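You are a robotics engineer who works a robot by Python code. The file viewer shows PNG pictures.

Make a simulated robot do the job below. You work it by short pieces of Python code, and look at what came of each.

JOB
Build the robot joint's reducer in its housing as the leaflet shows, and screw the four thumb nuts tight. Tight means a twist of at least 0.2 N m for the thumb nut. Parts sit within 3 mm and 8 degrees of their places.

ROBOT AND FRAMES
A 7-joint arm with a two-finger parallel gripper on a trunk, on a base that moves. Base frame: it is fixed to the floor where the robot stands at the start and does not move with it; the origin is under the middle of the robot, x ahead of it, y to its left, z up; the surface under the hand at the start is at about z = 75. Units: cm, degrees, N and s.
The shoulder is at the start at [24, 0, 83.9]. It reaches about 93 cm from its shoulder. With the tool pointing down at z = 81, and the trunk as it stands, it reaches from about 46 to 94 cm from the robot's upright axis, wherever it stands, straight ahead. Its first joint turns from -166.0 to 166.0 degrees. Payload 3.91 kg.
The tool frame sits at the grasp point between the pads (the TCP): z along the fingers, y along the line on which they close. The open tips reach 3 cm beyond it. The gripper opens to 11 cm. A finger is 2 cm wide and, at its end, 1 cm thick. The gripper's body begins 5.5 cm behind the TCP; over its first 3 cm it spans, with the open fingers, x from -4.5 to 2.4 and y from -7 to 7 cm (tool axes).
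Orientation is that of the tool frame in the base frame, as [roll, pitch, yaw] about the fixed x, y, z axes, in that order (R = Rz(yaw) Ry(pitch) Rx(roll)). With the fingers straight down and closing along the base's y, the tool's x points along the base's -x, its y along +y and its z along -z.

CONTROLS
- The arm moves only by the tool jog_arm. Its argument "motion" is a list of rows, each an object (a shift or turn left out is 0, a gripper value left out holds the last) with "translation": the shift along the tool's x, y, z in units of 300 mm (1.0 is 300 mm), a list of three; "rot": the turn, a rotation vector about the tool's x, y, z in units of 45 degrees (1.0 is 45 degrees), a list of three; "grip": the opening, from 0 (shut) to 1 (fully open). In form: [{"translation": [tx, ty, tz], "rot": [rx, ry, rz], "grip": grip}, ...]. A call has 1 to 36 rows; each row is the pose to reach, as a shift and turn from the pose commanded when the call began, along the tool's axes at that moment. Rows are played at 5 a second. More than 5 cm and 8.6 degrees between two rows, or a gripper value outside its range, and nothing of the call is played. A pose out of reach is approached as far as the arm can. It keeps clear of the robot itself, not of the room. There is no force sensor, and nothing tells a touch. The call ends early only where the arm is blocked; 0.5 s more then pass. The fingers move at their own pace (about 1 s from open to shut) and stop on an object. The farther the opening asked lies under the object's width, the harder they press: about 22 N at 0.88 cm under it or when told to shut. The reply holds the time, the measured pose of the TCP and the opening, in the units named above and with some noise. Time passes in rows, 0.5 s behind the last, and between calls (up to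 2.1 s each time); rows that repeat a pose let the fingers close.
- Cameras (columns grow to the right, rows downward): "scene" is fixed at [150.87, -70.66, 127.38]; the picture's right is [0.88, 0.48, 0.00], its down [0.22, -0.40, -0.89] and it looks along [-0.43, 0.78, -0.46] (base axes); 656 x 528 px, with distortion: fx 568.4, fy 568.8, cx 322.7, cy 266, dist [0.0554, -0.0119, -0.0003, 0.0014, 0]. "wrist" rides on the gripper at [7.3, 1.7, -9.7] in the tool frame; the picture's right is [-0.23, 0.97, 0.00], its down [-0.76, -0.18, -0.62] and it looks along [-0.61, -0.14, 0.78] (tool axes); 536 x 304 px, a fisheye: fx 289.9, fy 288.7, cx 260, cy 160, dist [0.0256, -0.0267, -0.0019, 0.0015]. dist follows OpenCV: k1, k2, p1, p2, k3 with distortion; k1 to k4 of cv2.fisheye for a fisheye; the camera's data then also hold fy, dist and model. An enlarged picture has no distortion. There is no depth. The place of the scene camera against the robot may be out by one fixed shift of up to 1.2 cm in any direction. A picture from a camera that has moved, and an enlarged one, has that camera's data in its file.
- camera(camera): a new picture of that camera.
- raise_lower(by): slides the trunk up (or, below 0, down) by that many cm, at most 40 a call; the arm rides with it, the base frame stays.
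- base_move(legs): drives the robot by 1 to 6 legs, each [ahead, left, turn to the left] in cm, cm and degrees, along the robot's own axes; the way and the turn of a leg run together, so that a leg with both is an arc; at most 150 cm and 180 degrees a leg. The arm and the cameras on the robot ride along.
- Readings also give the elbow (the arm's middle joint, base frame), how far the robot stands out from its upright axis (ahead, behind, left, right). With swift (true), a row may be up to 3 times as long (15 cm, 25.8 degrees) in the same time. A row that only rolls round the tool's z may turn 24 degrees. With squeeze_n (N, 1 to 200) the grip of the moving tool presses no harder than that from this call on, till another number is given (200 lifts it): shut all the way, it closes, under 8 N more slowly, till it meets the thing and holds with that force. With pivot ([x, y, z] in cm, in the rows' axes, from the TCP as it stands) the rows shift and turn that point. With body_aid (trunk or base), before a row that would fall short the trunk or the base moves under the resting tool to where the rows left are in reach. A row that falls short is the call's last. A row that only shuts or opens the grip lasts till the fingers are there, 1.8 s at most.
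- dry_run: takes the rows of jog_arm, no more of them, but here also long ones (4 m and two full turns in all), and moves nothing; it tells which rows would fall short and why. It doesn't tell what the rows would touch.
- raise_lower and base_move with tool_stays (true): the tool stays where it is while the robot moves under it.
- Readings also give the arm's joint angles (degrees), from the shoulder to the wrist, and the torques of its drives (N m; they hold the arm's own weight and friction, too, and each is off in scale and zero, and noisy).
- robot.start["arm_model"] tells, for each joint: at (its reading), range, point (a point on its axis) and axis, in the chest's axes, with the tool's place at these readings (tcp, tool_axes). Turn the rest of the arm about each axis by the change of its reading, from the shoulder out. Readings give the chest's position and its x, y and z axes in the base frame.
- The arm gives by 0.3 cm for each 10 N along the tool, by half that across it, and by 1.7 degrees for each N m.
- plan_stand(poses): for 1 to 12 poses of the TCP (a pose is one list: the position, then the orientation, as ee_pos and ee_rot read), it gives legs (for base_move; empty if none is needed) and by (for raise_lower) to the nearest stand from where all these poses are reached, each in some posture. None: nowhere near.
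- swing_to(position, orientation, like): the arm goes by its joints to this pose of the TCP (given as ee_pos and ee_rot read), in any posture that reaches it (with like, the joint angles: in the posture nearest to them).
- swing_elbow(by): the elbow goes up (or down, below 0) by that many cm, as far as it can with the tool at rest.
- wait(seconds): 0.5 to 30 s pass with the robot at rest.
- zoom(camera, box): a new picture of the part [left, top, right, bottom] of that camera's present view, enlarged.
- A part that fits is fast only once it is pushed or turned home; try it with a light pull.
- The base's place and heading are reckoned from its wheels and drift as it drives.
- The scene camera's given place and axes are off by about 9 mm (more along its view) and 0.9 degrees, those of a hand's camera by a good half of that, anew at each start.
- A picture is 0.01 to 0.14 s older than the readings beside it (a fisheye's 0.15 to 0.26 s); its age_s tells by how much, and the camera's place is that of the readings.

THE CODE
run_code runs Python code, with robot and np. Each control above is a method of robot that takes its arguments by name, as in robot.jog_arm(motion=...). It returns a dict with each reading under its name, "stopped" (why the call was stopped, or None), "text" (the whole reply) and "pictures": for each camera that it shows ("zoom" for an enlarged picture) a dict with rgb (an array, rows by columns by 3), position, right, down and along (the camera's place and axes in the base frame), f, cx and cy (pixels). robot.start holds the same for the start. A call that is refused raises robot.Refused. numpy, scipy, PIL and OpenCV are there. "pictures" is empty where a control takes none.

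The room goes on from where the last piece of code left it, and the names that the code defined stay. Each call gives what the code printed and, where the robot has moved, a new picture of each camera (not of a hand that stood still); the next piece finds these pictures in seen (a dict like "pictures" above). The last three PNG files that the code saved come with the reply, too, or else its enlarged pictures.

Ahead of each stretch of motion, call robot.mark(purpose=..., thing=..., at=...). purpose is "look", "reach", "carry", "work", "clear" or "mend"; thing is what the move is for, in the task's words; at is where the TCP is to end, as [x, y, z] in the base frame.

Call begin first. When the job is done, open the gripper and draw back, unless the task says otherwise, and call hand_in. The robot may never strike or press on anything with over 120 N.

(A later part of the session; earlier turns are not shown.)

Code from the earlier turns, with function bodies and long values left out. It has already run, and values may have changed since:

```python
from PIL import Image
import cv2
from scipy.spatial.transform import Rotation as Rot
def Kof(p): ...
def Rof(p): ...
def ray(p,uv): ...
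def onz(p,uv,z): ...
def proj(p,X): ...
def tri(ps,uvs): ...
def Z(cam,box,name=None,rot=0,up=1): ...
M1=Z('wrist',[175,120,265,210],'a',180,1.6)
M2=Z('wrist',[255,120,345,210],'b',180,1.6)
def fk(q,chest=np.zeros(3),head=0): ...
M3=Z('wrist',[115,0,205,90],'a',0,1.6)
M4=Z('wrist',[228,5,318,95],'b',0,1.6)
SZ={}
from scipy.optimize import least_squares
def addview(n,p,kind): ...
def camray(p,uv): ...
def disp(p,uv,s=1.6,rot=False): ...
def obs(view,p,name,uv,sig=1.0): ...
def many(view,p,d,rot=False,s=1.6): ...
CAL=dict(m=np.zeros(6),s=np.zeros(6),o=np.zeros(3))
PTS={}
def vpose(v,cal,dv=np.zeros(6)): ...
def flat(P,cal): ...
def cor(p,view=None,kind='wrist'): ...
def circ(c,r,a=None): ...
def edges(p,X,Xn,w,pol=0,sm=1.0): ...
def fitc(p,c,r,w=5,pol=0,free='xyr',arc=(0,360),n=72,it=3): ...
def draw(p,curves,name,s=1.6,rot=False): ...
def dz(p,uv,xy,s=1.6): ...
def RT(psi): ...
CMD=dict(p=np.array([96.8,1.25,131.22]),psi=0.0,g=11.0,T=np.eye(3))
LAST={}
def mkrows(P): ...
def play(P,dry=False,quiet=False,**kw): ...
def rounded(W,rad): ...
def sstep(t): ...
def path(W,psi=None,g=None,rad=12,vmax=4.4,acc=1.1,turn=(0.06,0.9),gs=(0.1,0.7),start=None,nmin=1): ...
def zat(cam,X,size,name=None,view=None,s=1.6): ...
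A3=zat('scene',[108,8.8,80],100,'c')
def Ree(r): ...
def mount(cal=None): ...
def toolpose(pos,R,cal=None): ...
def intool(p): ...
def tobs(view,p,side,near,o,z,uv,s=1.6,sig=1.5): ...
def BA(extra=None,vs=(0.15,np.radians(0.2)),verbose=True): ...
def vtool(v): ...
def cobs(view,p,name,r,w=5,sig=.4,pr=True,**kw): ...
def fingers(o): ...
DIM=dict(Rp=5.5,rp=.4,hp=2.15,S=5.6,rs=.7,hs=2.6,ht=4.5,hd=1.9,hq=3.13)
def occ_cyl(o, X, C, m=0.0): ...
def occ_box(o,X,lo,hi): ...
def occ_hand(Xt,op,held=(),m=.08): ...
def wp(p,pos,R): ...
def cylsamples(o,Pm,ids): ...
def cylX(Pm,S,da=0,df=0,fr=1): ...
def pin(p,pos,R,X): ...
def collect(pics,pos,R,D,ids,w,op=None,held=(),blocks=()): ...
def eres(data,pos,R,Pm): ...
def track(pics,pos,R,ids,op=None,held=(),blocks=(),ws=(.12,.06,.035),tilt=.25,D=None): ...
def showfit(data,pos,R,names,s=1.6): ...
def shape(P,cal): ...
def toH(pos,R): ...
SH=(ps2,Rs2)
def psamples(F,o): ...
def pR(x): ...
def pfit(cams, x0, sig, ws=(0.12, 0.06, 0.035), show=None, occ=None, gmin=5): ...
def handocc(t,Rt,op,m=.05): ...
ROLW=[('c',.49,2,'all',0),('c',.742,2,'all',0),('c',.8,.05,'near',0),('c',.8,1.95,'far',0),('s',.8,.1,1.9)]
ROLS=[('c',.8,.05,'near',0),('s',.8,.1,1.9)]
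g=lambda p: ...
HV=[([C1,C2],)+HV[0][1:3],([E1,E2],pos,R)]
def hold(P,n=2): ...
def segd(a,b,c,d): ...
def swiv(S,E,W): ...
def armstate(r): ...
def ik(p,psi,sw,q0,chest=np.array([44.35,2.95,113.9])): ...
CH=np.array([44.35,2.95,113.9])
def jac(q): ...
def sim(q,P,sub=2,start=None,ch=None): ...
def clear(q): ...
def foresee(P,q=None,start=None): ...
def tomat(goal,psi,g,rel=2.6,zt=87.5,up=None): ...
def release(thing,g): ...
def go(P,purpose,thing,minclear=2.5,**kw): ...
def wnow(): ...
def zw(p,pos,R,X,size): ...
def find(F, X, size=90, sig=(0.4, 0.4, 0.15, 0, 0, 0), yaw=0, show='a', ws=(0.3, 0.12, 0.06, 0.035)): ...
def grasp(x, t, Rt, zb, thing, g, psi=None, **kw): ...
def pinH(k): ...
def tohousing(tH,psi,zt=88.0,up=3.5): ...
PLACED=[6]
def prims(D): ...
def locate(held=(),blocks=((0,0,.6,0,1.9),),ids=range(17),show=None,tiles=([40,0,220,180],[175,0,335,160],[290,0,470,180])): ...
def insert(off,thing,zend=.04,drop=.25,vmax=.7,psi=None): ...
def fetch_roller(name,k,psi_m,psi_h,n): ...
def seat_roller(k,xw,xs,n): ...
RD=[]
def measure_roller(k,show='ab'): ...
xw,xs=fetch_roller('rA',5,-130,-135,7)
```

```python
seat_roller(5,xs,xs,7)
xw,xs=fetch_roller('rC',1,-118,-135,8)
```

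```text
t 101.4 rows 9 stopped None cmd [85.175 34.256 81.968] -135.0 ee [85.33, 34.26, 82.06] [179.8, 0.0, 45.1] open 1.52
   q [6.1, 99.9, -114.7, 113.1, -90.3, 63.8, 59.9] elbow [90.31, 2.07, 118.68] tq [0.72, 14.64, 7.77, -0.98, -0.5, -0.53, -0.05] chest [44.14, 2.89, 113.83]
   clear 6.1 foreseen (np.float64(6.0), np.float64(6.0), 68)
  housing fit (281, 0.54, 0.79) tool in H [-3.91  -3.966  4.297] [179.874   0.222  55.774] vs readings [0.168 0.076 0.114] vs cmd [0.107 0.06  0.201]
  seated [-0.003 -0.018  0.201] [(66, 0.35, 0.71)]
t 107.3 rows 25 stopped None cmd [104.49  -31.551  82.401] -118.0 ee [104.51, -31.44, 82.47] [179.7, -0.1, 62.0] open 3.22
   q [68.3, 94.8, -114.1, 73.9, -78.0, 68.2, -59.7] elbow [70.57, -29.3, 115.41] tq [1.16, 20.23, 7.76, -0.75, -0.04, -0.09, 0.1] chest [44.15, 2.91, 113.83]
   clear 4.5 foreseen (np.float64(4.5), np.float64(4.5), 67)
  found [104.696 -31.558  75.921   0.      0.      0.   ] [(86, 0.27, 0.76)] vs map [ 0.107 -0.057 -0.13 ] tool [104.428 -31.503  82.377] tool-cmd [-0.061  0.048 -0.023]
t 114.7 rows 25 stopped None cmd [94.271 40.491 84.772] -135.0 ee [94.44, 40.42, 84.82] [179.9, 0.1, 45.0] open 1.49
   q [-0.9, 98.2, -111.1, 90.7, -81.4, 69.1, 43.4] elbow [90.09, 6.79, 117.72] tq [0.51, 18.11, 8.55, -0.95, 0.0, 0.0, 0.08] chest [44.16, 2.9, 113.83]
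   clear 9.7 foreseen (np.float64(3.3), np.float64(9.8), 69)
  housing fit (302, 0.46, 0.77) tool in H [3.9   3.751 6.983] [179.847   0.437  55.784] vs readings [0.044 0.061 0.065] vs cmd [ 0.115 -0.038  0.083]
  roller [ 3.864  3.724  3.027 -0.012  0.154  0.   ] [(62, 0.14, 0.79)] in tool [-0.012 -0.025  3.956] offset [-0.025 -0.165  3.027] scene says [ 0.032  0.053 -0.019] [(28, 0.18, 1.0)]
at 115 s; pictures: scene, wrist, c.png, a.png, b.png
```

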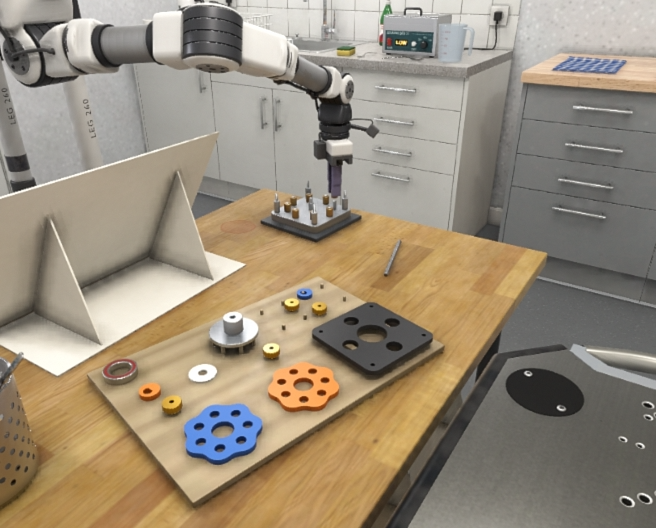

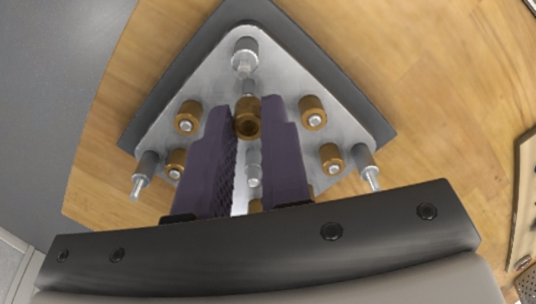

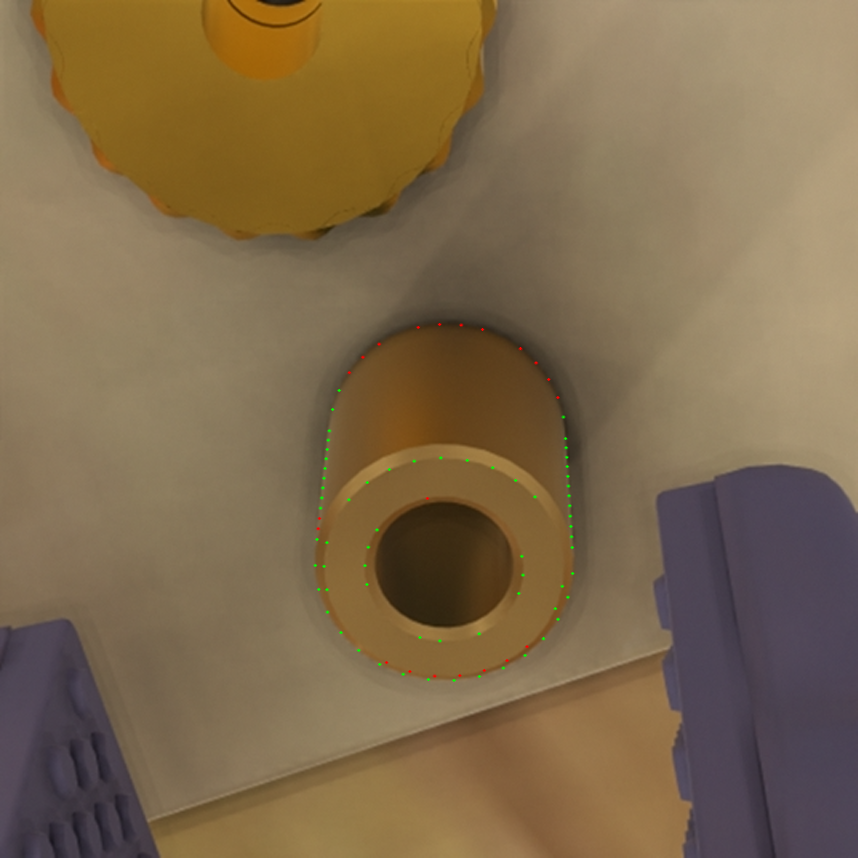

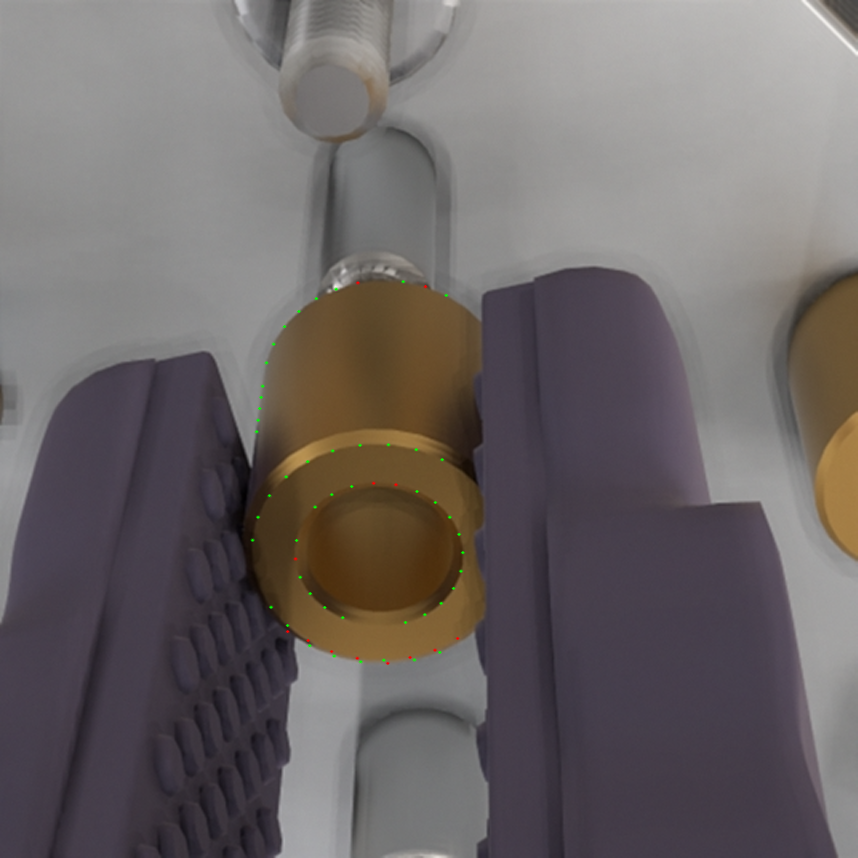

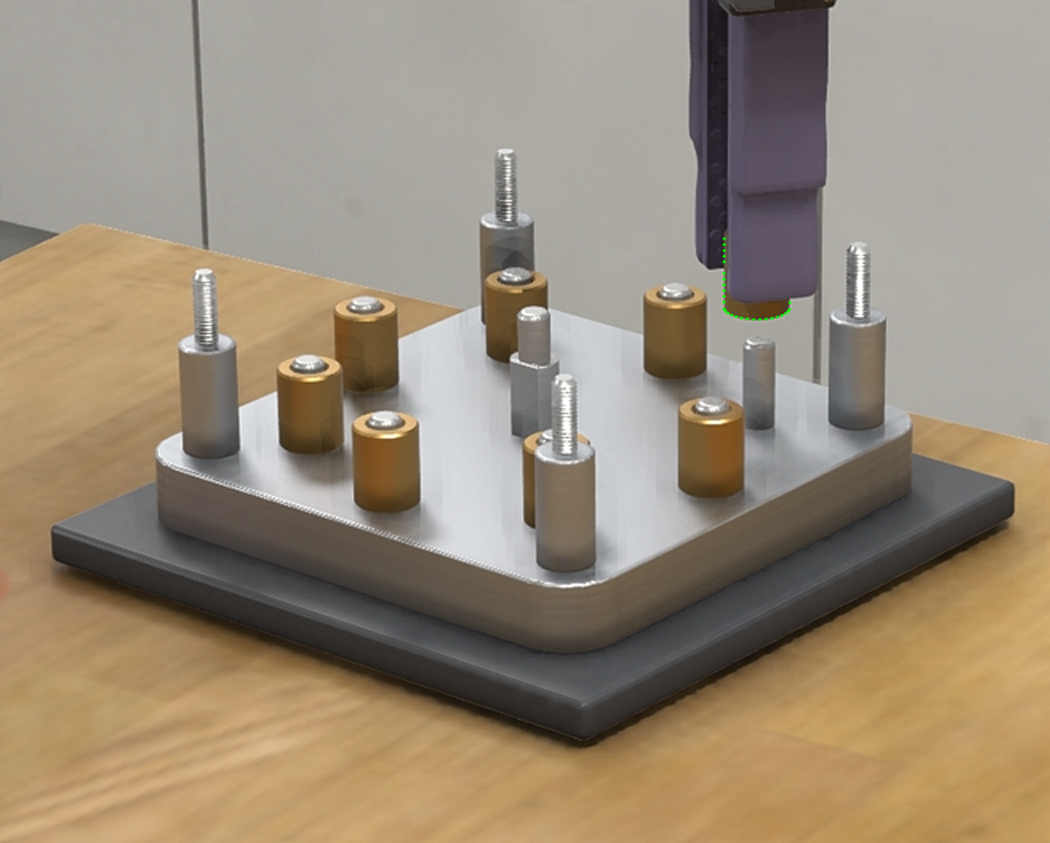

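```python
seat_roller(1,xs,xs,8)
p,pos,R,t,Rt,st=locate([],show='abc')
G1=Z('scene',[285,185,335,225],'c',0,1.6)
for i,h in enumerate(HV): print(i,toolpose(h[1],h[2])[0],round(Rot.from_matrix(toolpose(h[1],h[2])[1]).as_euler('xyz',degrees=True)[2]),h[3] if len(h)>3 else '')
```

```text
t 116.6 rows 9 stopped None cmd [94.285 40.602 81.714] -135.0 ee [94.51, 40.63, 81.86] [179.9, 0.1, 45.1] open 1.49
   q [-2.0, 95.6, -113.2, 89.1, -83.5, 67.1, 43.6] elbow [90.18, 7.31, 116.18] tq [0.07, 16.69, 7.72, -0.67, -0.01, -0.23, 0.12] chest [44.14, 2.89, 113.84]
   clear 8.2 foreseen (np.float64(8.2), np.float64(8.2), 69)
  housing fit (194, 0.43, 0.84) tool in H [3.905 3.923 3.997] [179.831   0.255  55.96 ] vs readings [0.114 0.132 0.023] vs cmd [0.138 0.02  0.155]
  seated [-0.049 -0.018  0.018] [(58, 0.23, 0.72)]
  housing fit (157, 0.44, 0.82) tool in H [3.901 3.922 3.811] [179.845   0.209  56.039] vs readings [0.034 0.17  0.022] vs cmd [ 0.134  0.019 -0.031]
0 [ 0.242 -5.329  7.251] 91 
1 [ 0.296 -5.378  7.037] 91 
2 [-0.042 -5.555  4.047] 91 
3 [ 3.775 -4.064  6.871] 121 [6]
4 [ 3.959 -3.893  4.336] 121 [6]
5 [ 5.546 -0.006  6.737] 91 [6, 7]
6 [ 5.461 -0.212  4.016] 91 [6, 7]
7 [-4.057  3.834  6.98 ] 121 [6, 7, 0]
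8 [-3.935  4.046  4.1  ] 121 [6, 7, 0]
9 [0.072 5.547 6.952] 91 [6, 7, 0, 3]
10 [-0.032  5.291  4.087] 91 [6, 7, 0, 3]
11 [-5.513 -0.073  6.933] 76 [6, 7, 0, 3, 2]
12 [-5.496  0.102  4.168] 76 [6, 7, 0, 3, 2]
13 [-3.964 -4.012  6.808] 56 [6, 7, 0, 3, 2, 4]
14 [-3.91  -3.966  4.297] 56 [6, 7, 0, 3, 2, 4]
15 [3.9   3.751 6.983] 56 [6, 7, 0, 3, 2, 4, 5]
16 [3.905 3.923 3.997] 56 [6, 7, 0, 3, 2, 4, 5]
17 [3.901 3.922 3.811] 56 [6, 7, 0, 3, 2, 4, 5, 1]
at 118 s; pictures: scene, wrist, a.png, b.png, c.png
```

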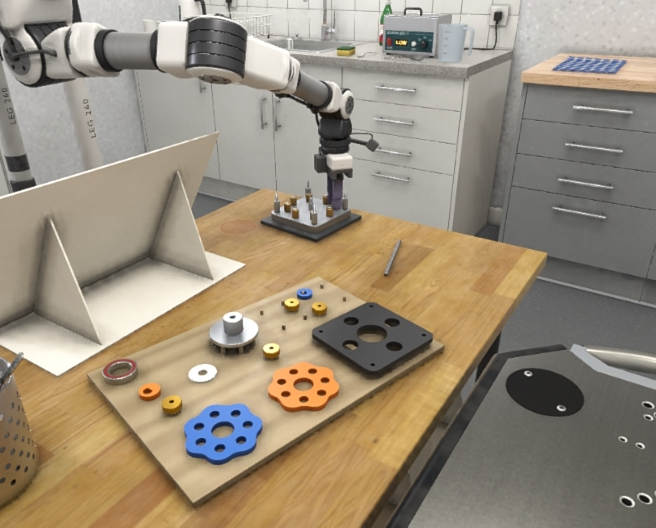

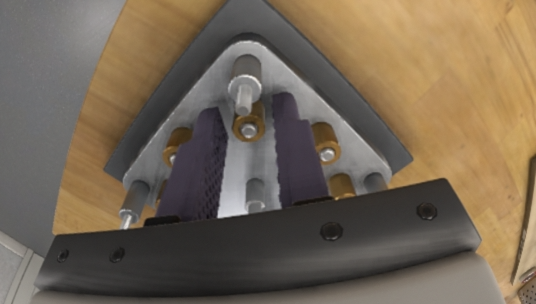

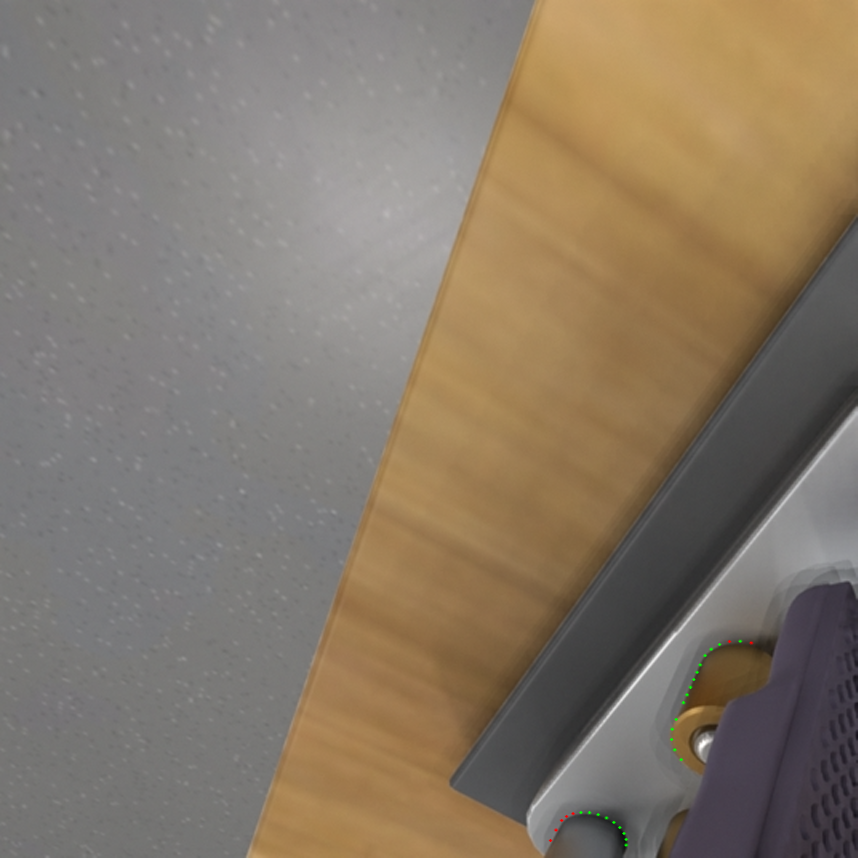

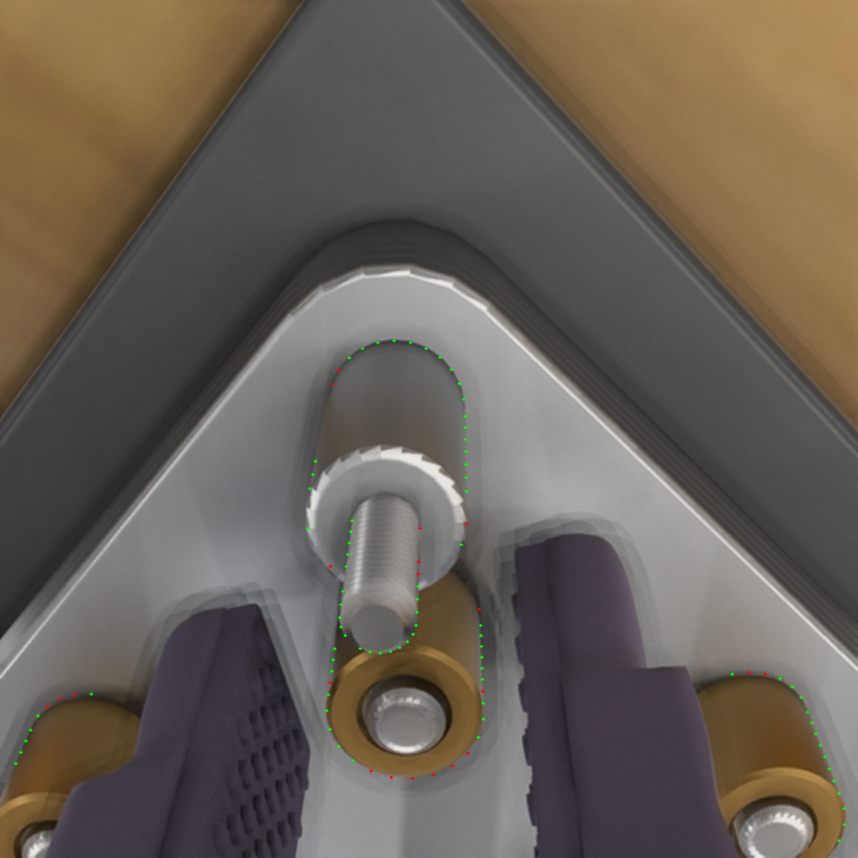

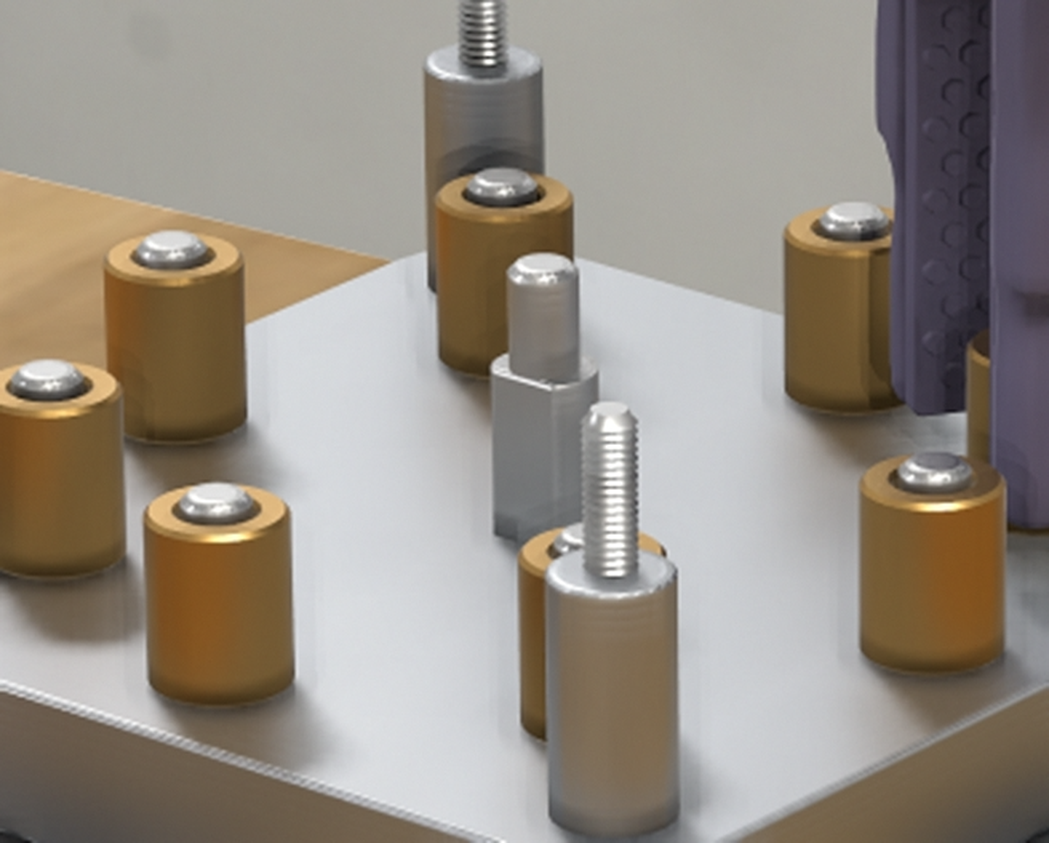

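```python
def ortho(pics,pos,R,c,z,half,n=420,grid=None):
    s=np.linspace(-half,half,n);X,Y=np.meshgrid(c[0]+s,c[1]-s);P=np.c_[X.ravel(),Y.ravel(),np.full(n*n,z)];out=np.zeros((n*n,3),np.uint8);best=np.zeros(n*n)
    for p in pics:
        uv=pin(p,pos,R,P);h,w=p['rgb'].shape[:2];m=(uv[:,0]>1)&(uv[:,1]>1)&(uv[:,0]<w-2)&(uv[:,1]<h-2)&(p['f']>best)
        V=cv2.remap(np.ascontiguousarray(p['rgb']),uv[:,0].reshape(n,n).astype(np.float32),uv[:,1].reshape(n,n).astype(np.float32),cv2.INTER_CUBIC).reshape(-1,3);out[m]=V[m];best[m]=p['f']
    return out.reshape(n,n,3)
def odraw(im,c,half,curves,col=(255,0,0)):
    n=im.shape[0];im=np.ascontiguousarray(im)
    for X in curves:
        X=np.array(X);uv=np.c_[(X[:,0]-c[0]+half),(c[1]-X[:,1]+half)]/(2*half)*(n-1);cv2.polylines(im,[(uv*16).astype(np.int32)],False,col,1,cv2.LINE_AA,4)
    return im
def sheet(ims,cols,name):
    while len(ims)%cols: ims=ims+[np.zeros_like(ims[0])]
    Image.fromarray(np.vstack([np.hstack(ims[i:i+cols]) for i in range(0,len(ims),cols)])).save(name+'.png')
sheet([odraw(ortho(HV[i][0],HV[i][1],HV[i][2],[0,0],1.9,1.2,340),[0,0],1.2,[circ([0,0,0],.6),[[-.05,0],[.05,0]],[[0,-.05],[0,.05]]]) for i in (1,2,3,4,5,6,11,12,15)],3,'a')
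sheet([odraw(ortho(HV[i][0],HV[i][1],HV[i][2],[0,0],3.13,.8,340),[0,0],.8,[circ([0,0,0],.27),[[-.05,0],[.05,0]],[[0,-.05],[0,.05]]]) for i in (1,2,3,4,5,6,11,12,15)],3,'b')
ims=[]
for k,lst in (('camO',[(M3,'W2'),(M1,'W1'),(SZ['m1'],'S')]),('camB',[(M4,'W2'),(M2,'W1'),(A3,'S')])):
    for p,v in lst:
        q=cor(p,v);ims.append(ortho([p],q['position'],Rof(q),PTS[k],PTS[k][2],1.7,340))
sheet(ims,3,'c')
```

```text
at 118 s; pictures: a.png, b.png, c.png
```

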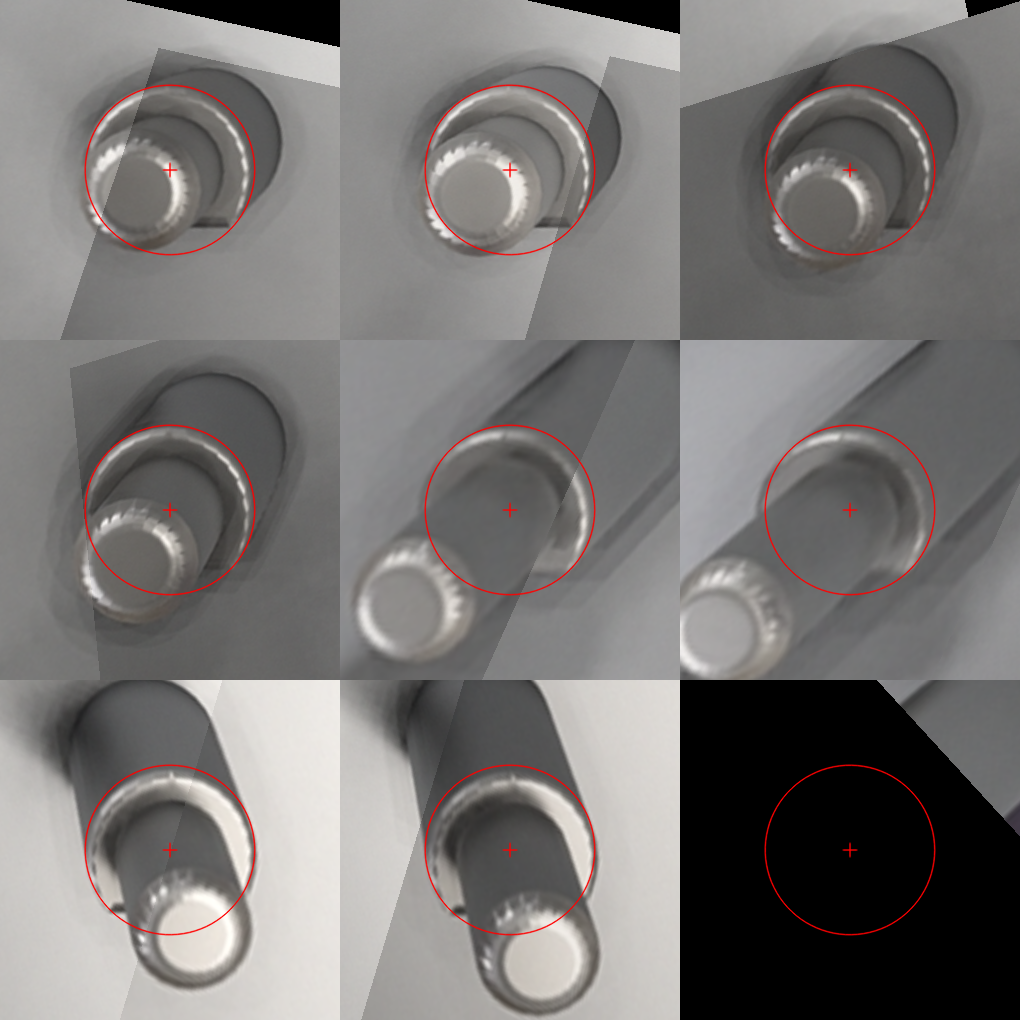

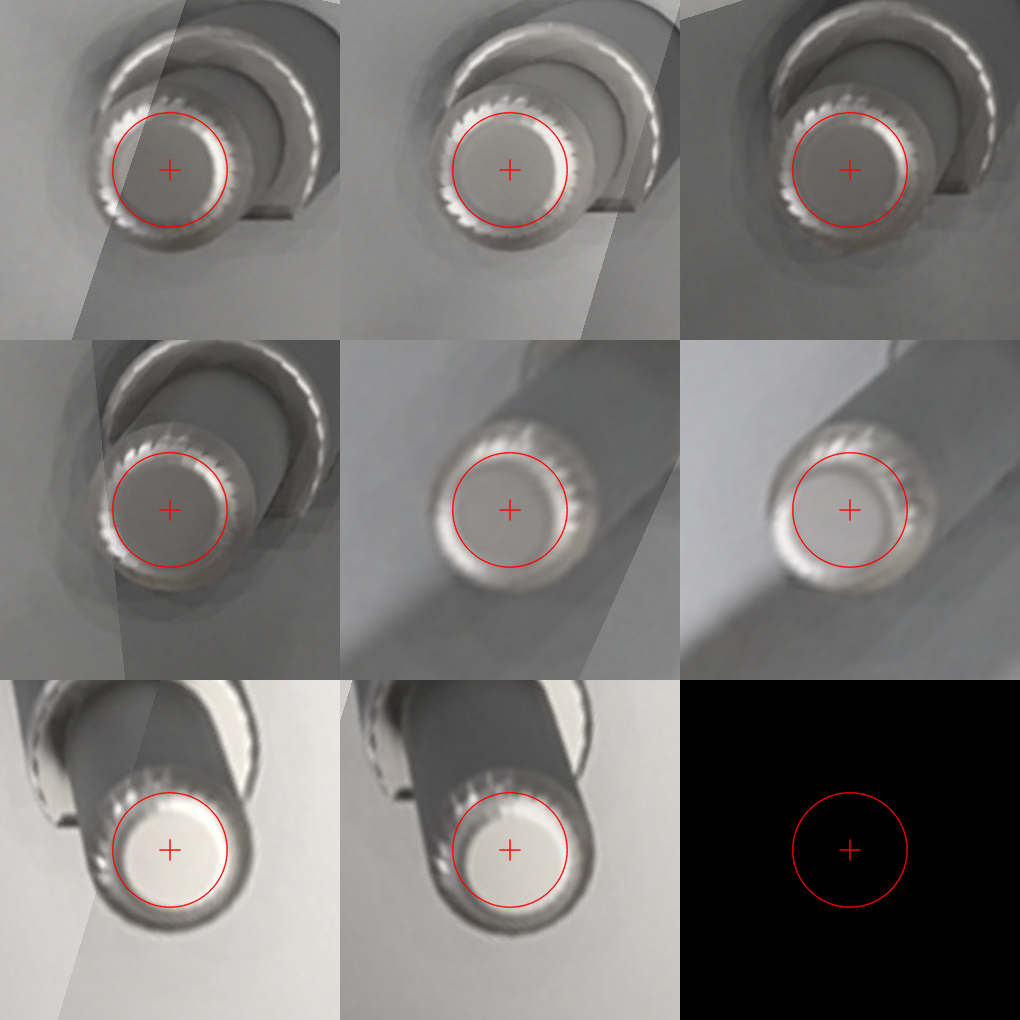

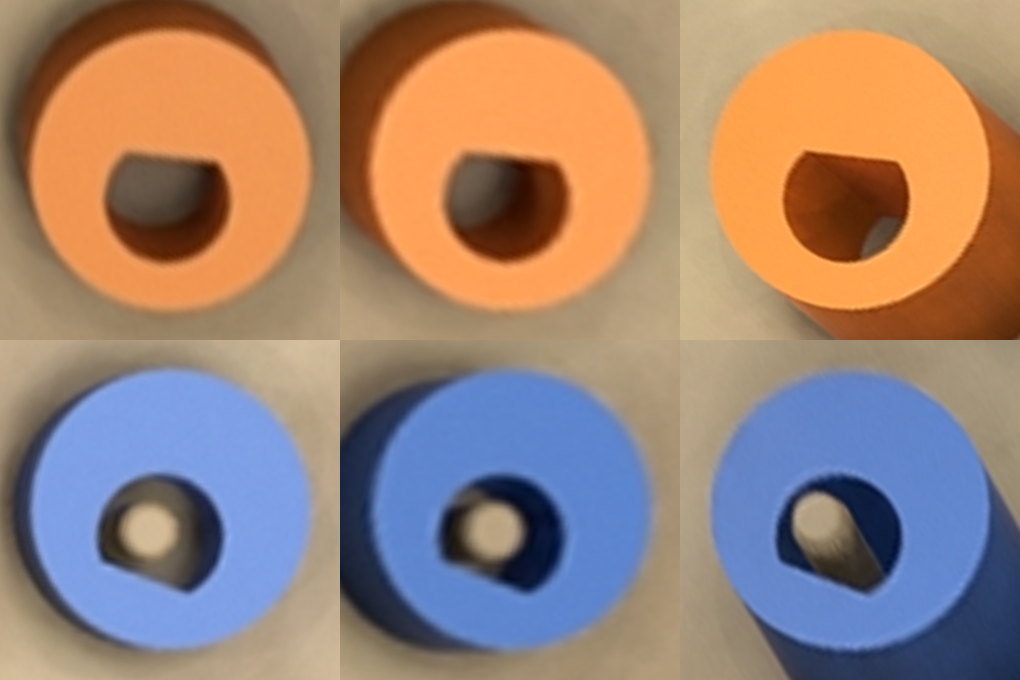

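```python
HV[0]=HV[0]+([],1.51,[(0,0,.8,2,4.05)]);HV[1]=HV[1]+([],1.51,[(0,0,.8,2,4.05)]);HV[2]=HV[2]+([],1.51,[(0,0,.8,2,4.05)])
def prims(D,placed=None):
    placed=PLACED if placed is None else placed;L=[]
    for k in range(8):
        a=np.radians(45*k);L.append((D['Rp']*np.cos(a),D['Rp']*np.sin(a),D['rp'],0,D['hp'],.1))
    for sx,sy in [(1,1),(-1,1),(-1,-1),(1,-1)]: L.append((sx*D['S'],sy*D['S'],D['rs'],0,D['hs'],.04))
    for sx,sy in [(1,1),(-1,1),(-1,-1),(1,-1)]: L.append((sx*D['S'],sy*D['S'],D.get('rt',.295),D['hs'],D['ht'],.1))
    L.append((0,0,D['rp'],D['hd'],D['hq'],.1))
    for k in placed: L[k]=(L[k][0],L[k][1],.8,0,2.0,.05)
    return np.array(L)
keep=list(PLACED);VD=[]
for i,h in enumerate(HV[:17]):
    PLACED[:]=h[3];VD.append([collect(h[0],h[1],h[2],DIM,[j for j in range(17) if j not in h[3]],.04,h[4],h[5],[(0,0,.6,0,1.9)]),h[1],h[2],h[3]])
PLACED[:]=[]
ds=collect([SZ['h']],*SH,DIM,range(17),.08,None,(),[(0,0,.6,0,1.9)]);ds=[(p,S[S[:,3]<2],E[S[:,3]<2],N[S[:,3]<2]) for p,S,E,N in ds];PLACED[:]=keep
keys=['rp','hp','S','rs','hs','ht','hq','rt'];D0=dict(DIM,rt=.295)
def fall(x,parts=False):
    D=dict(D0);D.update(zip(keys,x[:8]));Pm=prims(D,[]);out=[]
    for i,(data,pos,R,pl) in enumerate(VD):
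        y=x[15+6*i:21+6*i];S=np.vstack([d[1] for d in data]);out+=[eres(data,pos+y[:3],R@Rot.from_rotvec(y[3:]).as_matrix(),Pm)+x[8]*(S[:,3]==1),np.degrees(y[3:])/.5]
    y=x[9:15];out+=[2*eres(ds,SH[0]+y[:3],SH[1]@Rot.from_rotvec(y[3:]).as_matrix(),Pm),y[:3]/.5,np.degrees(y[3:])/.3]
    return out if parts else np.concatenate(out)
x0=np.r_[[D0[k] for k in keys],np.zeros(7+6*len(VD))];s=least_squares(fall,x0,loss='cauchy',f_scale=.4,x_scale='jac',max_nfev=25)
print(dict(zip(keys,s.x[:8].round(3))),'foot bias px',s.x[8],'scene',s.x[9:12],np.degrees(s.x[12:15]),np.median(abs(fall(x0))),np.median(abs(s.fun)))
D2=dict(D0);D2.update(zip(keys,s.x[:8]));SH2=(SH[0]+s.x[9:12],SH[1]@Rot.from_rotvec(s.x[12:15]).as_matrix());NP=[]
for i,(data,pos,R,pl) in enumerate(VD):
    y=s.x[15+6*i:21+6*i];NP.append((pos+y[:3],R@Rot.from_rotvec(y[3:]).as_matrix()));t0,Rt0=toolpose(pos,R);t1,Rt1=toolpose(*NP[-1]);print(i,'tip shift (tool axes)',(t1+Rt1@[0,0,4]-t0-Rt0@[0,0,4])@Rt0,np.degrees(y[3:]))
for i,z,zs,xw,xs in RD:
    t,Rt=toolpose(*NP[i]);oc=handocc(t,Rt,1.52,0)
    a,s1=pfit([(z,*NP[i],ROLW,1)],xw,[.3,.3,.3,.3,.3,0],occ=oc);b,s2=pfit([(zs,*SH2,ROLS,1)],np.r_[xs[:3],a[3:]],[.3,.3,.3,0,0,0],occ=oc);print(i,'scene minus wrist, in scene axes',SH2[1][:2]@(b[:3]-a[:3]),'tool LOS in scene axes',SH2[1][:2]@(a[:3]-NP[i][0])/15.5)
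```

```text
{'rp': np.float64(0.396), 'hp': np.float64(2.202), 'S': np.float64(5.6), 'rs': np.float64(0.694), 'hs': np.float64(2.648), 'ht': np.float64(4.52), 'hq': np.float64(3.209), 'rt': np.float64(0.292)} foot bias px 0.09748697270279486 scene [ 0.081 -0.078 -0.131] [-0.055 -0.055 -0.003] 0.30458557660601515 0.1870041657281109
0 tip shift (tool axes) [-0.002  0.    -0.006] [-0.017 -0.009  0.006]
1 tip shift (tool axes) [-0.002 -0.001 -0.009] [-0.056  0.023 -0.007]
2 tip shift (tool axes) [ 0.003 -0.    -0.022] [-0.136 -0.    -0.019]
3 tip shift (tool axes) [-0.002 -0.007 -0.014] [-0.169  0.03   0.015]
4 tip shift (tool axes) [ 0.003 -0.    -0.021] [-0.145  0.046 -0.005]
5 tip shift (tool axes) [ 0.     0.002 -0.011] [-0.002 -0.016 -0.007]
6 tip shift (tool axes) [-0.    -0.003 -0.   ] [ 0.002 -0.014 -0.01 ]
7 tip shift (tool axes) [ 0.006  0.    -0.027] [ 0.007 -0.015  0.039]
8 tip shift (tool axes) [-0.002 -0.001 -0.012] [ 0.008 -0.003 -0.02 ]
9 tip shift (tool axes) [-0.009  0.009  0.009] [ 0.003 -0.115  0.138]
10 tip shift (tool axes) [-0.008  0.002  0.008] [ 0.037  0.085 -0.002]
11 tip shift (tool axes) [ 0.01  -0.002 -0.001] [ 0.126 -0.005  0.056]
12 tip shift (tool axes) [ 0.001  0.    -0.   ] [0.032 0.061 0.02 ]
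13 tip shift (tool axes) [ 0.004 -0.013  0.001] [ 0.019 -0.002 -0.002]
14 tip shift (tool axes) [ 0.007 -0.019  0.01 ] [ 0.124  0.206 -0.035]
15 tip shift (tool axes) [-0.003 -0.006 -0.013] [-0.029  0.056  0.002]
16 tip shift (tool axes) [-0.028 -0.015  0.011] [ 0.108 -0.1    0.136]
9 scene minus wrist, in scene axes [ 0.058 -0.092] tool LOS in scene axes [-0.379  0.918]
11 scene minus wrist, in scene axes [0.072 0.004] tool LOS in scene axes [-0.451  0.877]
13 scene minus wrist, in scene axes [ 0.088 -0.066] tool LOS in scene axes [-0.47   0.798]
15 scene minus wrist, in scene axes [0.067 0.006] tool LOS in scene axes [-0.48  0.79]
at 118 s; pictures: none, as the robot has not moved
```

```python
DIM.update(D2);SH=SH2
for k,z,psi in (('camO',79.25,-160),('wash',79.1,-100),('brg',79.3,-150),('n1',79.8,-100)):
    goal=np.r_[PTS[k][:2],z+2.4];P=tomat(goal,psi,4.2,rel=None);P+=path([goal-[0,0,2.4]],start=P[-1])
    q2,_=ik(fk(LAST['joint angles'],CH)[0],CMD['psi'],50,np.array(LAST['joint angles']),CH)
    print(k,len(P),foresee(P),foresee(P,q2))
    CH[2]+=2.7;q3,_=ik(fk(LAST['joint angles'],CH-[0,0,2.7])[0],CMD['psi'],50,np.array(LAST['joint angles']),CH);print('   trunk up',foresee(P,q3));CH[2]-=2.7
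print(fk(q2,CH)[2][3],LAST['elbow'])
```

```text
camO 27 (np.float64(2.9), np.float64(2.9), 63, array([  71.,   97., -119.,   86.,  -80.,   61.,   -9.])) (np.float64(3.7), np.float64(3.7), 59, array([  69.,   99., -122.,   86.,  -77.,   59.,  -10.]))
   trunk up (np.float64(5.0), np.float64(5.0), 56, array([  67.,   98., -127.,   84.,  -75.,   55.,  -11.]))
wash 26 (np.float64(3.5), np.float64(3.5), 67, array([  64.,   94., -116.,   86.,  -83.,   64.,  -61.])) (np.float64(5.0), np.float64(5.0), 61, array([  62.,   98., -121.,   86.,  -78.,   60.,  -62.]))
   trunk up (np.float64(6.4), np.float64(6.4), 57, array([  60.,   98., -126.,   84.,  -77.,   56.,  -62.]))
brg 27 (np.float64(2.7), np.float64(2.7), 61, array([  79.,  100., -121.,  100.,  -84.,   58.,  -14.])) (np.float64(3.0), np.float64(3.0), 60, array([  78.,  101., -122.,  100.,  -83.,   57.,  -14.]))
   trunk up (np.float64(3.9), np.float64(3.9), 56, array([  76.,  101., -127.,   98.,  -82.,   52.,  -14.]))
n1 27 (np.float64(3.1), np.float64(3.1), 69, array([  65.,   92., -115.,   73.,  -80.,   67.,  -74.])) (np.float64(4.4), np.float64(4.4), 62, array([  63.,   95., -120.,   73.,  -75.,   64.,  -75.]))
   trunk up (np.float64(5.8), np.float64(5.8), 59, array([  61.,   95., -124.,   71.,  -73.,   60.,  -76.]))
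[ 88.534  11.177 122.388] [89.94, 7.75, 115.94]
at 118 s; pictures: none, as the robot has not moved
```

```python
robot.mark(purpose='reach',thing='orange cam',at=PTS['camO'].round(1).tolist())
r=robot.swing_elbow(by=7);LAST.update(r);print(r['ee_pos'],r['elbow'],r['joint angles'])
ZM=PTS['rA'][2]-2.0-.03;print('mat',ZM,PTS['camO'][2]-ZM,PTS['wash'][2]-ZM,PTS['brg'][2]-ZM,PTS['n1'][2]-ZM,PTS['hub'][2]-ZM,PTS['c0'][2]-ZM)
def camF(sgn,h=.8,side=False):
    # origin: the hole's centre, underside; flat normal along +x; sgn=+1: body centre on the flat's side
    e=.3*sgn;a=np.radians(np.linspace(52,308,40));hole=np.c_[.625*np.cos(a),.625*np.sin(a),np.full(40,h)];fl=np.c_[np.full(14,.425),np.linspace(-.4,.4,14),np.full(14,h)]
    if side: return [('c',1.41,0,'near',0,e,0),('s',1.41,0,h,e,0),('c',1.41,h,'all',0,e,0)]
    return [('c',1.41,h,'all',0,e,0),('c',1.41,0,'near',0,e,0),('l',hole,0),('l',fl,0)]
a=np.radians(83.3);X=np.r_[PTS['camO'][:2]-.3*np.array([np.cos(a),np.sin(a)]),ZM]
goal=np.r_[PTS['camO'][:2],ZM+3+2.4]-[.03,0,0]
go(tomat(goal,-160,4.2,rel=None),'reach','orange cam')
x,t,Rt,st=find(camF(1,.78),X,size=110,sig=(.4,.4,.15,0,0,5),yaw=83.3)
K1=zat('scene',PTS['camO']+[0,0,1],90,'b')
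```

```text
[94.22, 40.59, 81.66] [88.48, 11.19, 122.73] [-9.4, 107.7, -129.1, 89.2, -67.1, 53.4, 39.5]
mat 76.0692940480407 0.8667132966663047 0.41300342976089155 1.2021314573047448 1.5698398180614532 5.032621139466059 1.7632014295359397
t 123.4 rows 24 stopped None cmd [100.947 -27.456  81.469] -160.0 ee [101.12, -27.31, 81.51] [-179.9, -0.2, 20.2] open 4.23
   q [70.9, 99.8, -119.2, 87.0, -77.2, 61.9, -9.9] elbow [69.1, -30.2, 117.86] tq [1.06, 18.41, 7.94, -1.04, 0.0, -0.1, 0.09] chest [44.32, 2.87, 113.94]
   clear 4.8 foreseen (np.float64(5.2), np.float64(5.2), 59)
  found [100.96  -27.657  75.959   0.      0.     85.486] [(137, 0.36, 0.73)] vs map [ 0.018  0.096 -0.11 ] tool [100.956 -27.391  81.379] tool-cmd [ 0.009  0.065 -0.09 ]
at 123 s; pictures: scene, wrist, a.png, b.png
```

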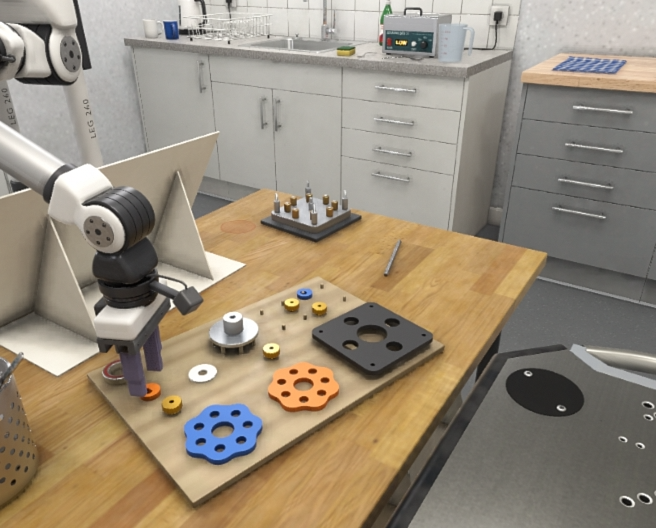

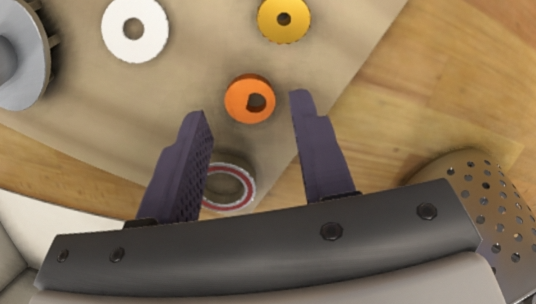

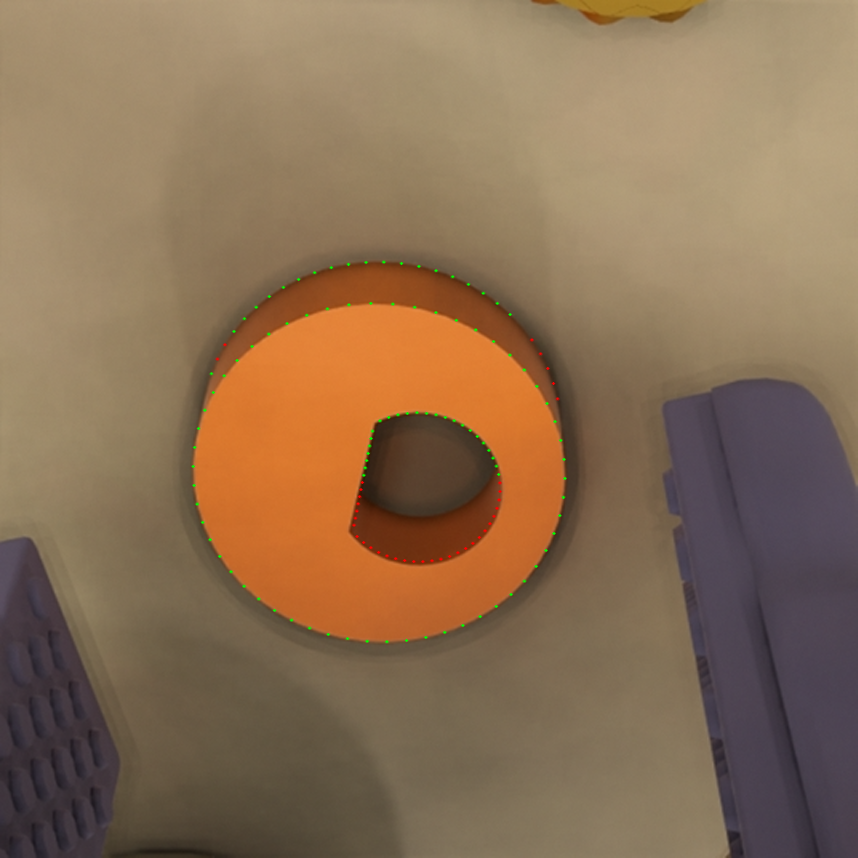

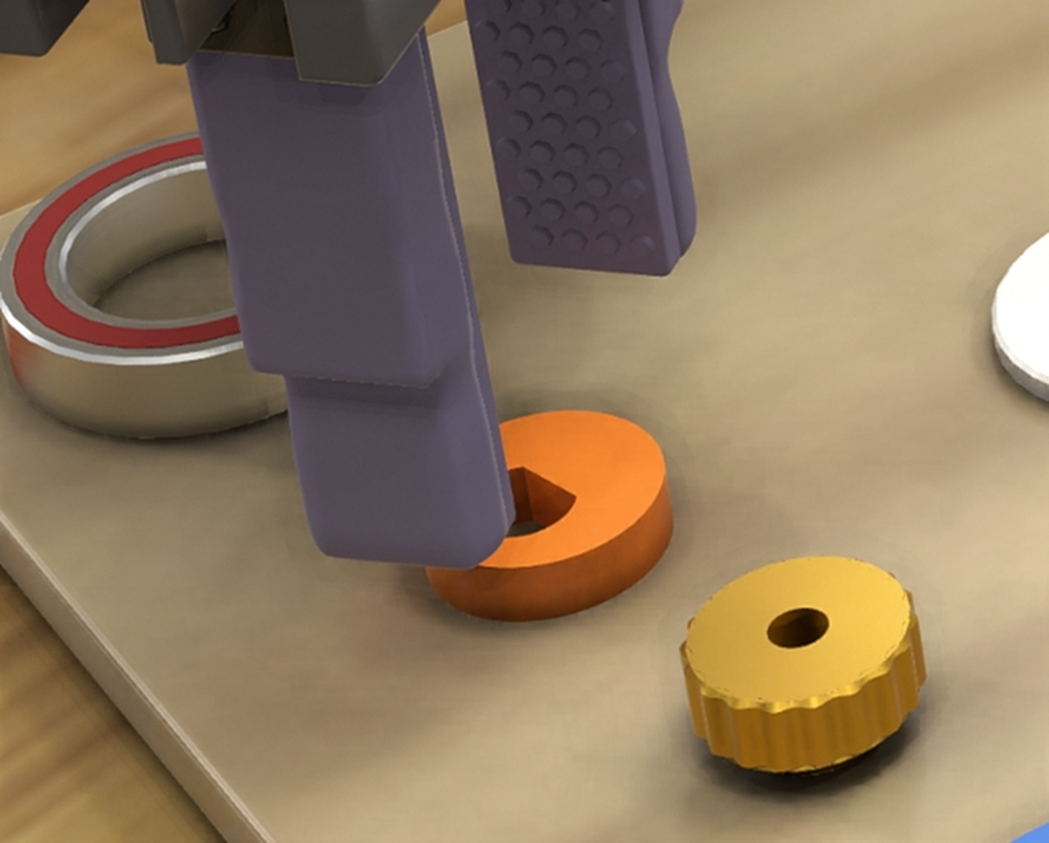

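```python
p,pos,R=wnow();z=zw(p,pos,R,x[:3]+[0,0,.5],90);q=wp(z,pos,R);ya=x[5];u=np.array([np.cos(np.radians(ya)),np.sin(np.radians(ya)),0])
zt=x[2]+.78;o=fitc(q,x[:3]+.3*u+[0,0,.78],1.41,free='xyz',w=4);print('outer',o);zt=o[0][2]
h=fitc(q,np.r_[x[:2],zt],.63,arc=(ya+55,ya+305),w=5);print('hole',h,'ecc',np.linalg.norm(o[0][:2]-h[0][:2]),np.degrees(np.arctan2(*(o[0][:2]-h[0][:2])[::-1])))
print('foot',fitc(q,o[0][:3]-[0,0,.78],1.41,free='z',arc=(-40,80),w=4))
v=np.array([-u[1],u[0],0]);s_=np.linspace(-.38,.38,20);L=h[0][:3]+.43*u+s_[:,None]*v;E,N,ok,gm=edges(q,L,(L+.01*v,L+.01*u),5);W=onz(q,E,zt)-h[0][:3];c1=np.polyfit(W@v,W@u,1);print('flat',c1[1],ya-np.degrees(c1[0]))
# fingertips in the side view
k=cor(K1,'S');F=[np.array([[CAL['f'][0]*a,-(4.23/2+CAL['f'][1]),3] for a in (1,-1)])@Rt.T+t];print(disp(K1,(669,276)),disp(K1,(512,263)),proj(k,F[0]));print(fitc(k,PTS['camO'],1.41,free='xy',arc=(-30,120),w=6),o[0])
```

```text
outer (array([100.968, -27.363,  76.722,   1.41 ]), 0.10166830872715406, 1.0)
hole (array([100.933, -27.663,  76.722,   0.643]), 0.03916370282072226, 1.0) ecc 0.30248046698090647 83.47509808449072
foot (array([100.968, -27.363,  75.911,   1.41 ]), 0.10155509570530816, 0.9444444444444444)
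flat 0.44224198611161303 83.32990292761723
(np.float64(417.9375), np.float64(172.3125)) (np.float64(319.8125), np.float64(164.1875)) [[424.418 170.638]
 [325.478 161.894]]
(array([100.976, -27.463,  76.936,   1.41 ]), 0.1448316101380285, 1.0) [100.968 -27.363  76.722   1.41 ]
at 123 s; pictures: 274_zoom.png
```

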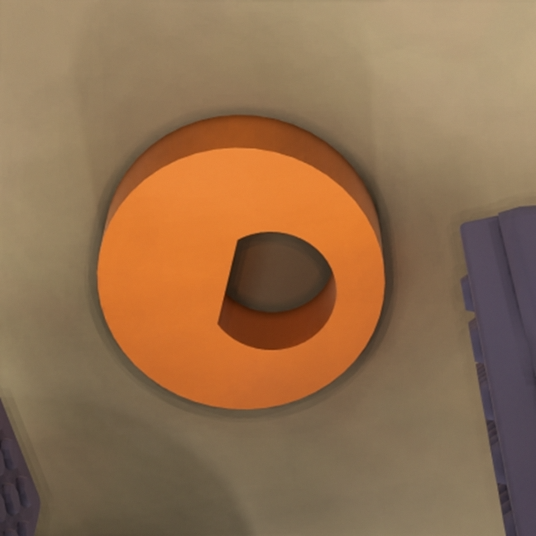

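```python
def camF(sgn,h=.8,side=False):
    e=.3*sgn;a=np.radians(np.linspace(52,308,40));hole=np.c_[.64*np.cos(a),.64*np.sin(a),np.full(40,h)];fl=np.c_[np.full(14,.44),np.linspace(-.4,.4,14),np.full(14,h)]
    if side: return [('c',1.4,0,'near',0,e,0),('s',1.4,0,h,e,0),('c',1.4,h,'all',0,e,0)]
    return [('c',1.4,h,'all',0,e,0),('c',1.4,0,'near',0,e,0),('l',hole,0),('l',fl,0)]
x,t,Rt,st=find(camF(1),x[:3],size=110,sig=(.4,.4,.3,0,0,5),yaw=83.4,show='-')
xc=x.copy();xc[:2]+=.3*np.array([np.cos(np.radians(x[5])),np.sin(np.radians(x[5]))]);print('tips over mat',t[2]-3-x[2])
grasp(xc,t,Rt,3.16,'orange cam',1.8)
def inhand(F,x0,sig=(.3,.3,.3,.5,.5,5),box=[195,55,315,175],show='a',ws=(.3,.15,.08,.04)):
    # pose of the held part in the hand's frame, turned so that z is up (x kept, y flipped)
    c,Rm=mount();U=np.diag([1.,-1,-1]);z=Z('wrist',box)
    x,st=pfit([(z,U@c,Rm@U,F,1)],x0,sig,occ=handocc(np.zeros(3),U,LAST['opening'],0),show=show,ws=ws);print('  in hand',x,st);return x
yh=x[5]-(CMD['psi']+180);uh=np.array([np.cos(np.radians(yh)),np.sin(np.radians(yh))])
xh=inhand(camF(1),np.r_[-.3*uh,-3.16,0,0,yh])
K2=zat('scene',PTS['camO']+[0,0,1],90,'b')
```

```text
found [100.983 -27.656  76.014   0.      0.     83.276] [(138, 0.17, 0.95)] vs map [0.022 0.001 0.055] tool [100.956 -27.391  81.379] tool-cmd [ 0.009  0.065 -0.09 ]
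tips over mat 2.36534350404726
t 125.3 rows 6 stopped None cmd [101.013 -27.428  79.264] -160.0 ee [101.01, -27.45, 79.2] [-179.9, -0.2, 20.2] open 2.7
   q [70.1, 97.7, -120.6, 85.7, -78.5, 60.5, -9.8] elbow [69.25, -29.77, 116.66] tq [1.04, 17.88, 7.23, -1.26, 0.01, -0.03, 0.03] chest [44.32, 2.87, 113.93]
   clear 3.2 foreseen (np.float64(3.3), np.float64(3.3), 62)
  in hand [-0.054 -0.244 -3.101  0.028 -0.137 62.948] [(119, 0.13, 0.97)]
at 125 s; pictures: scene, wrist, a.png, b.png
```

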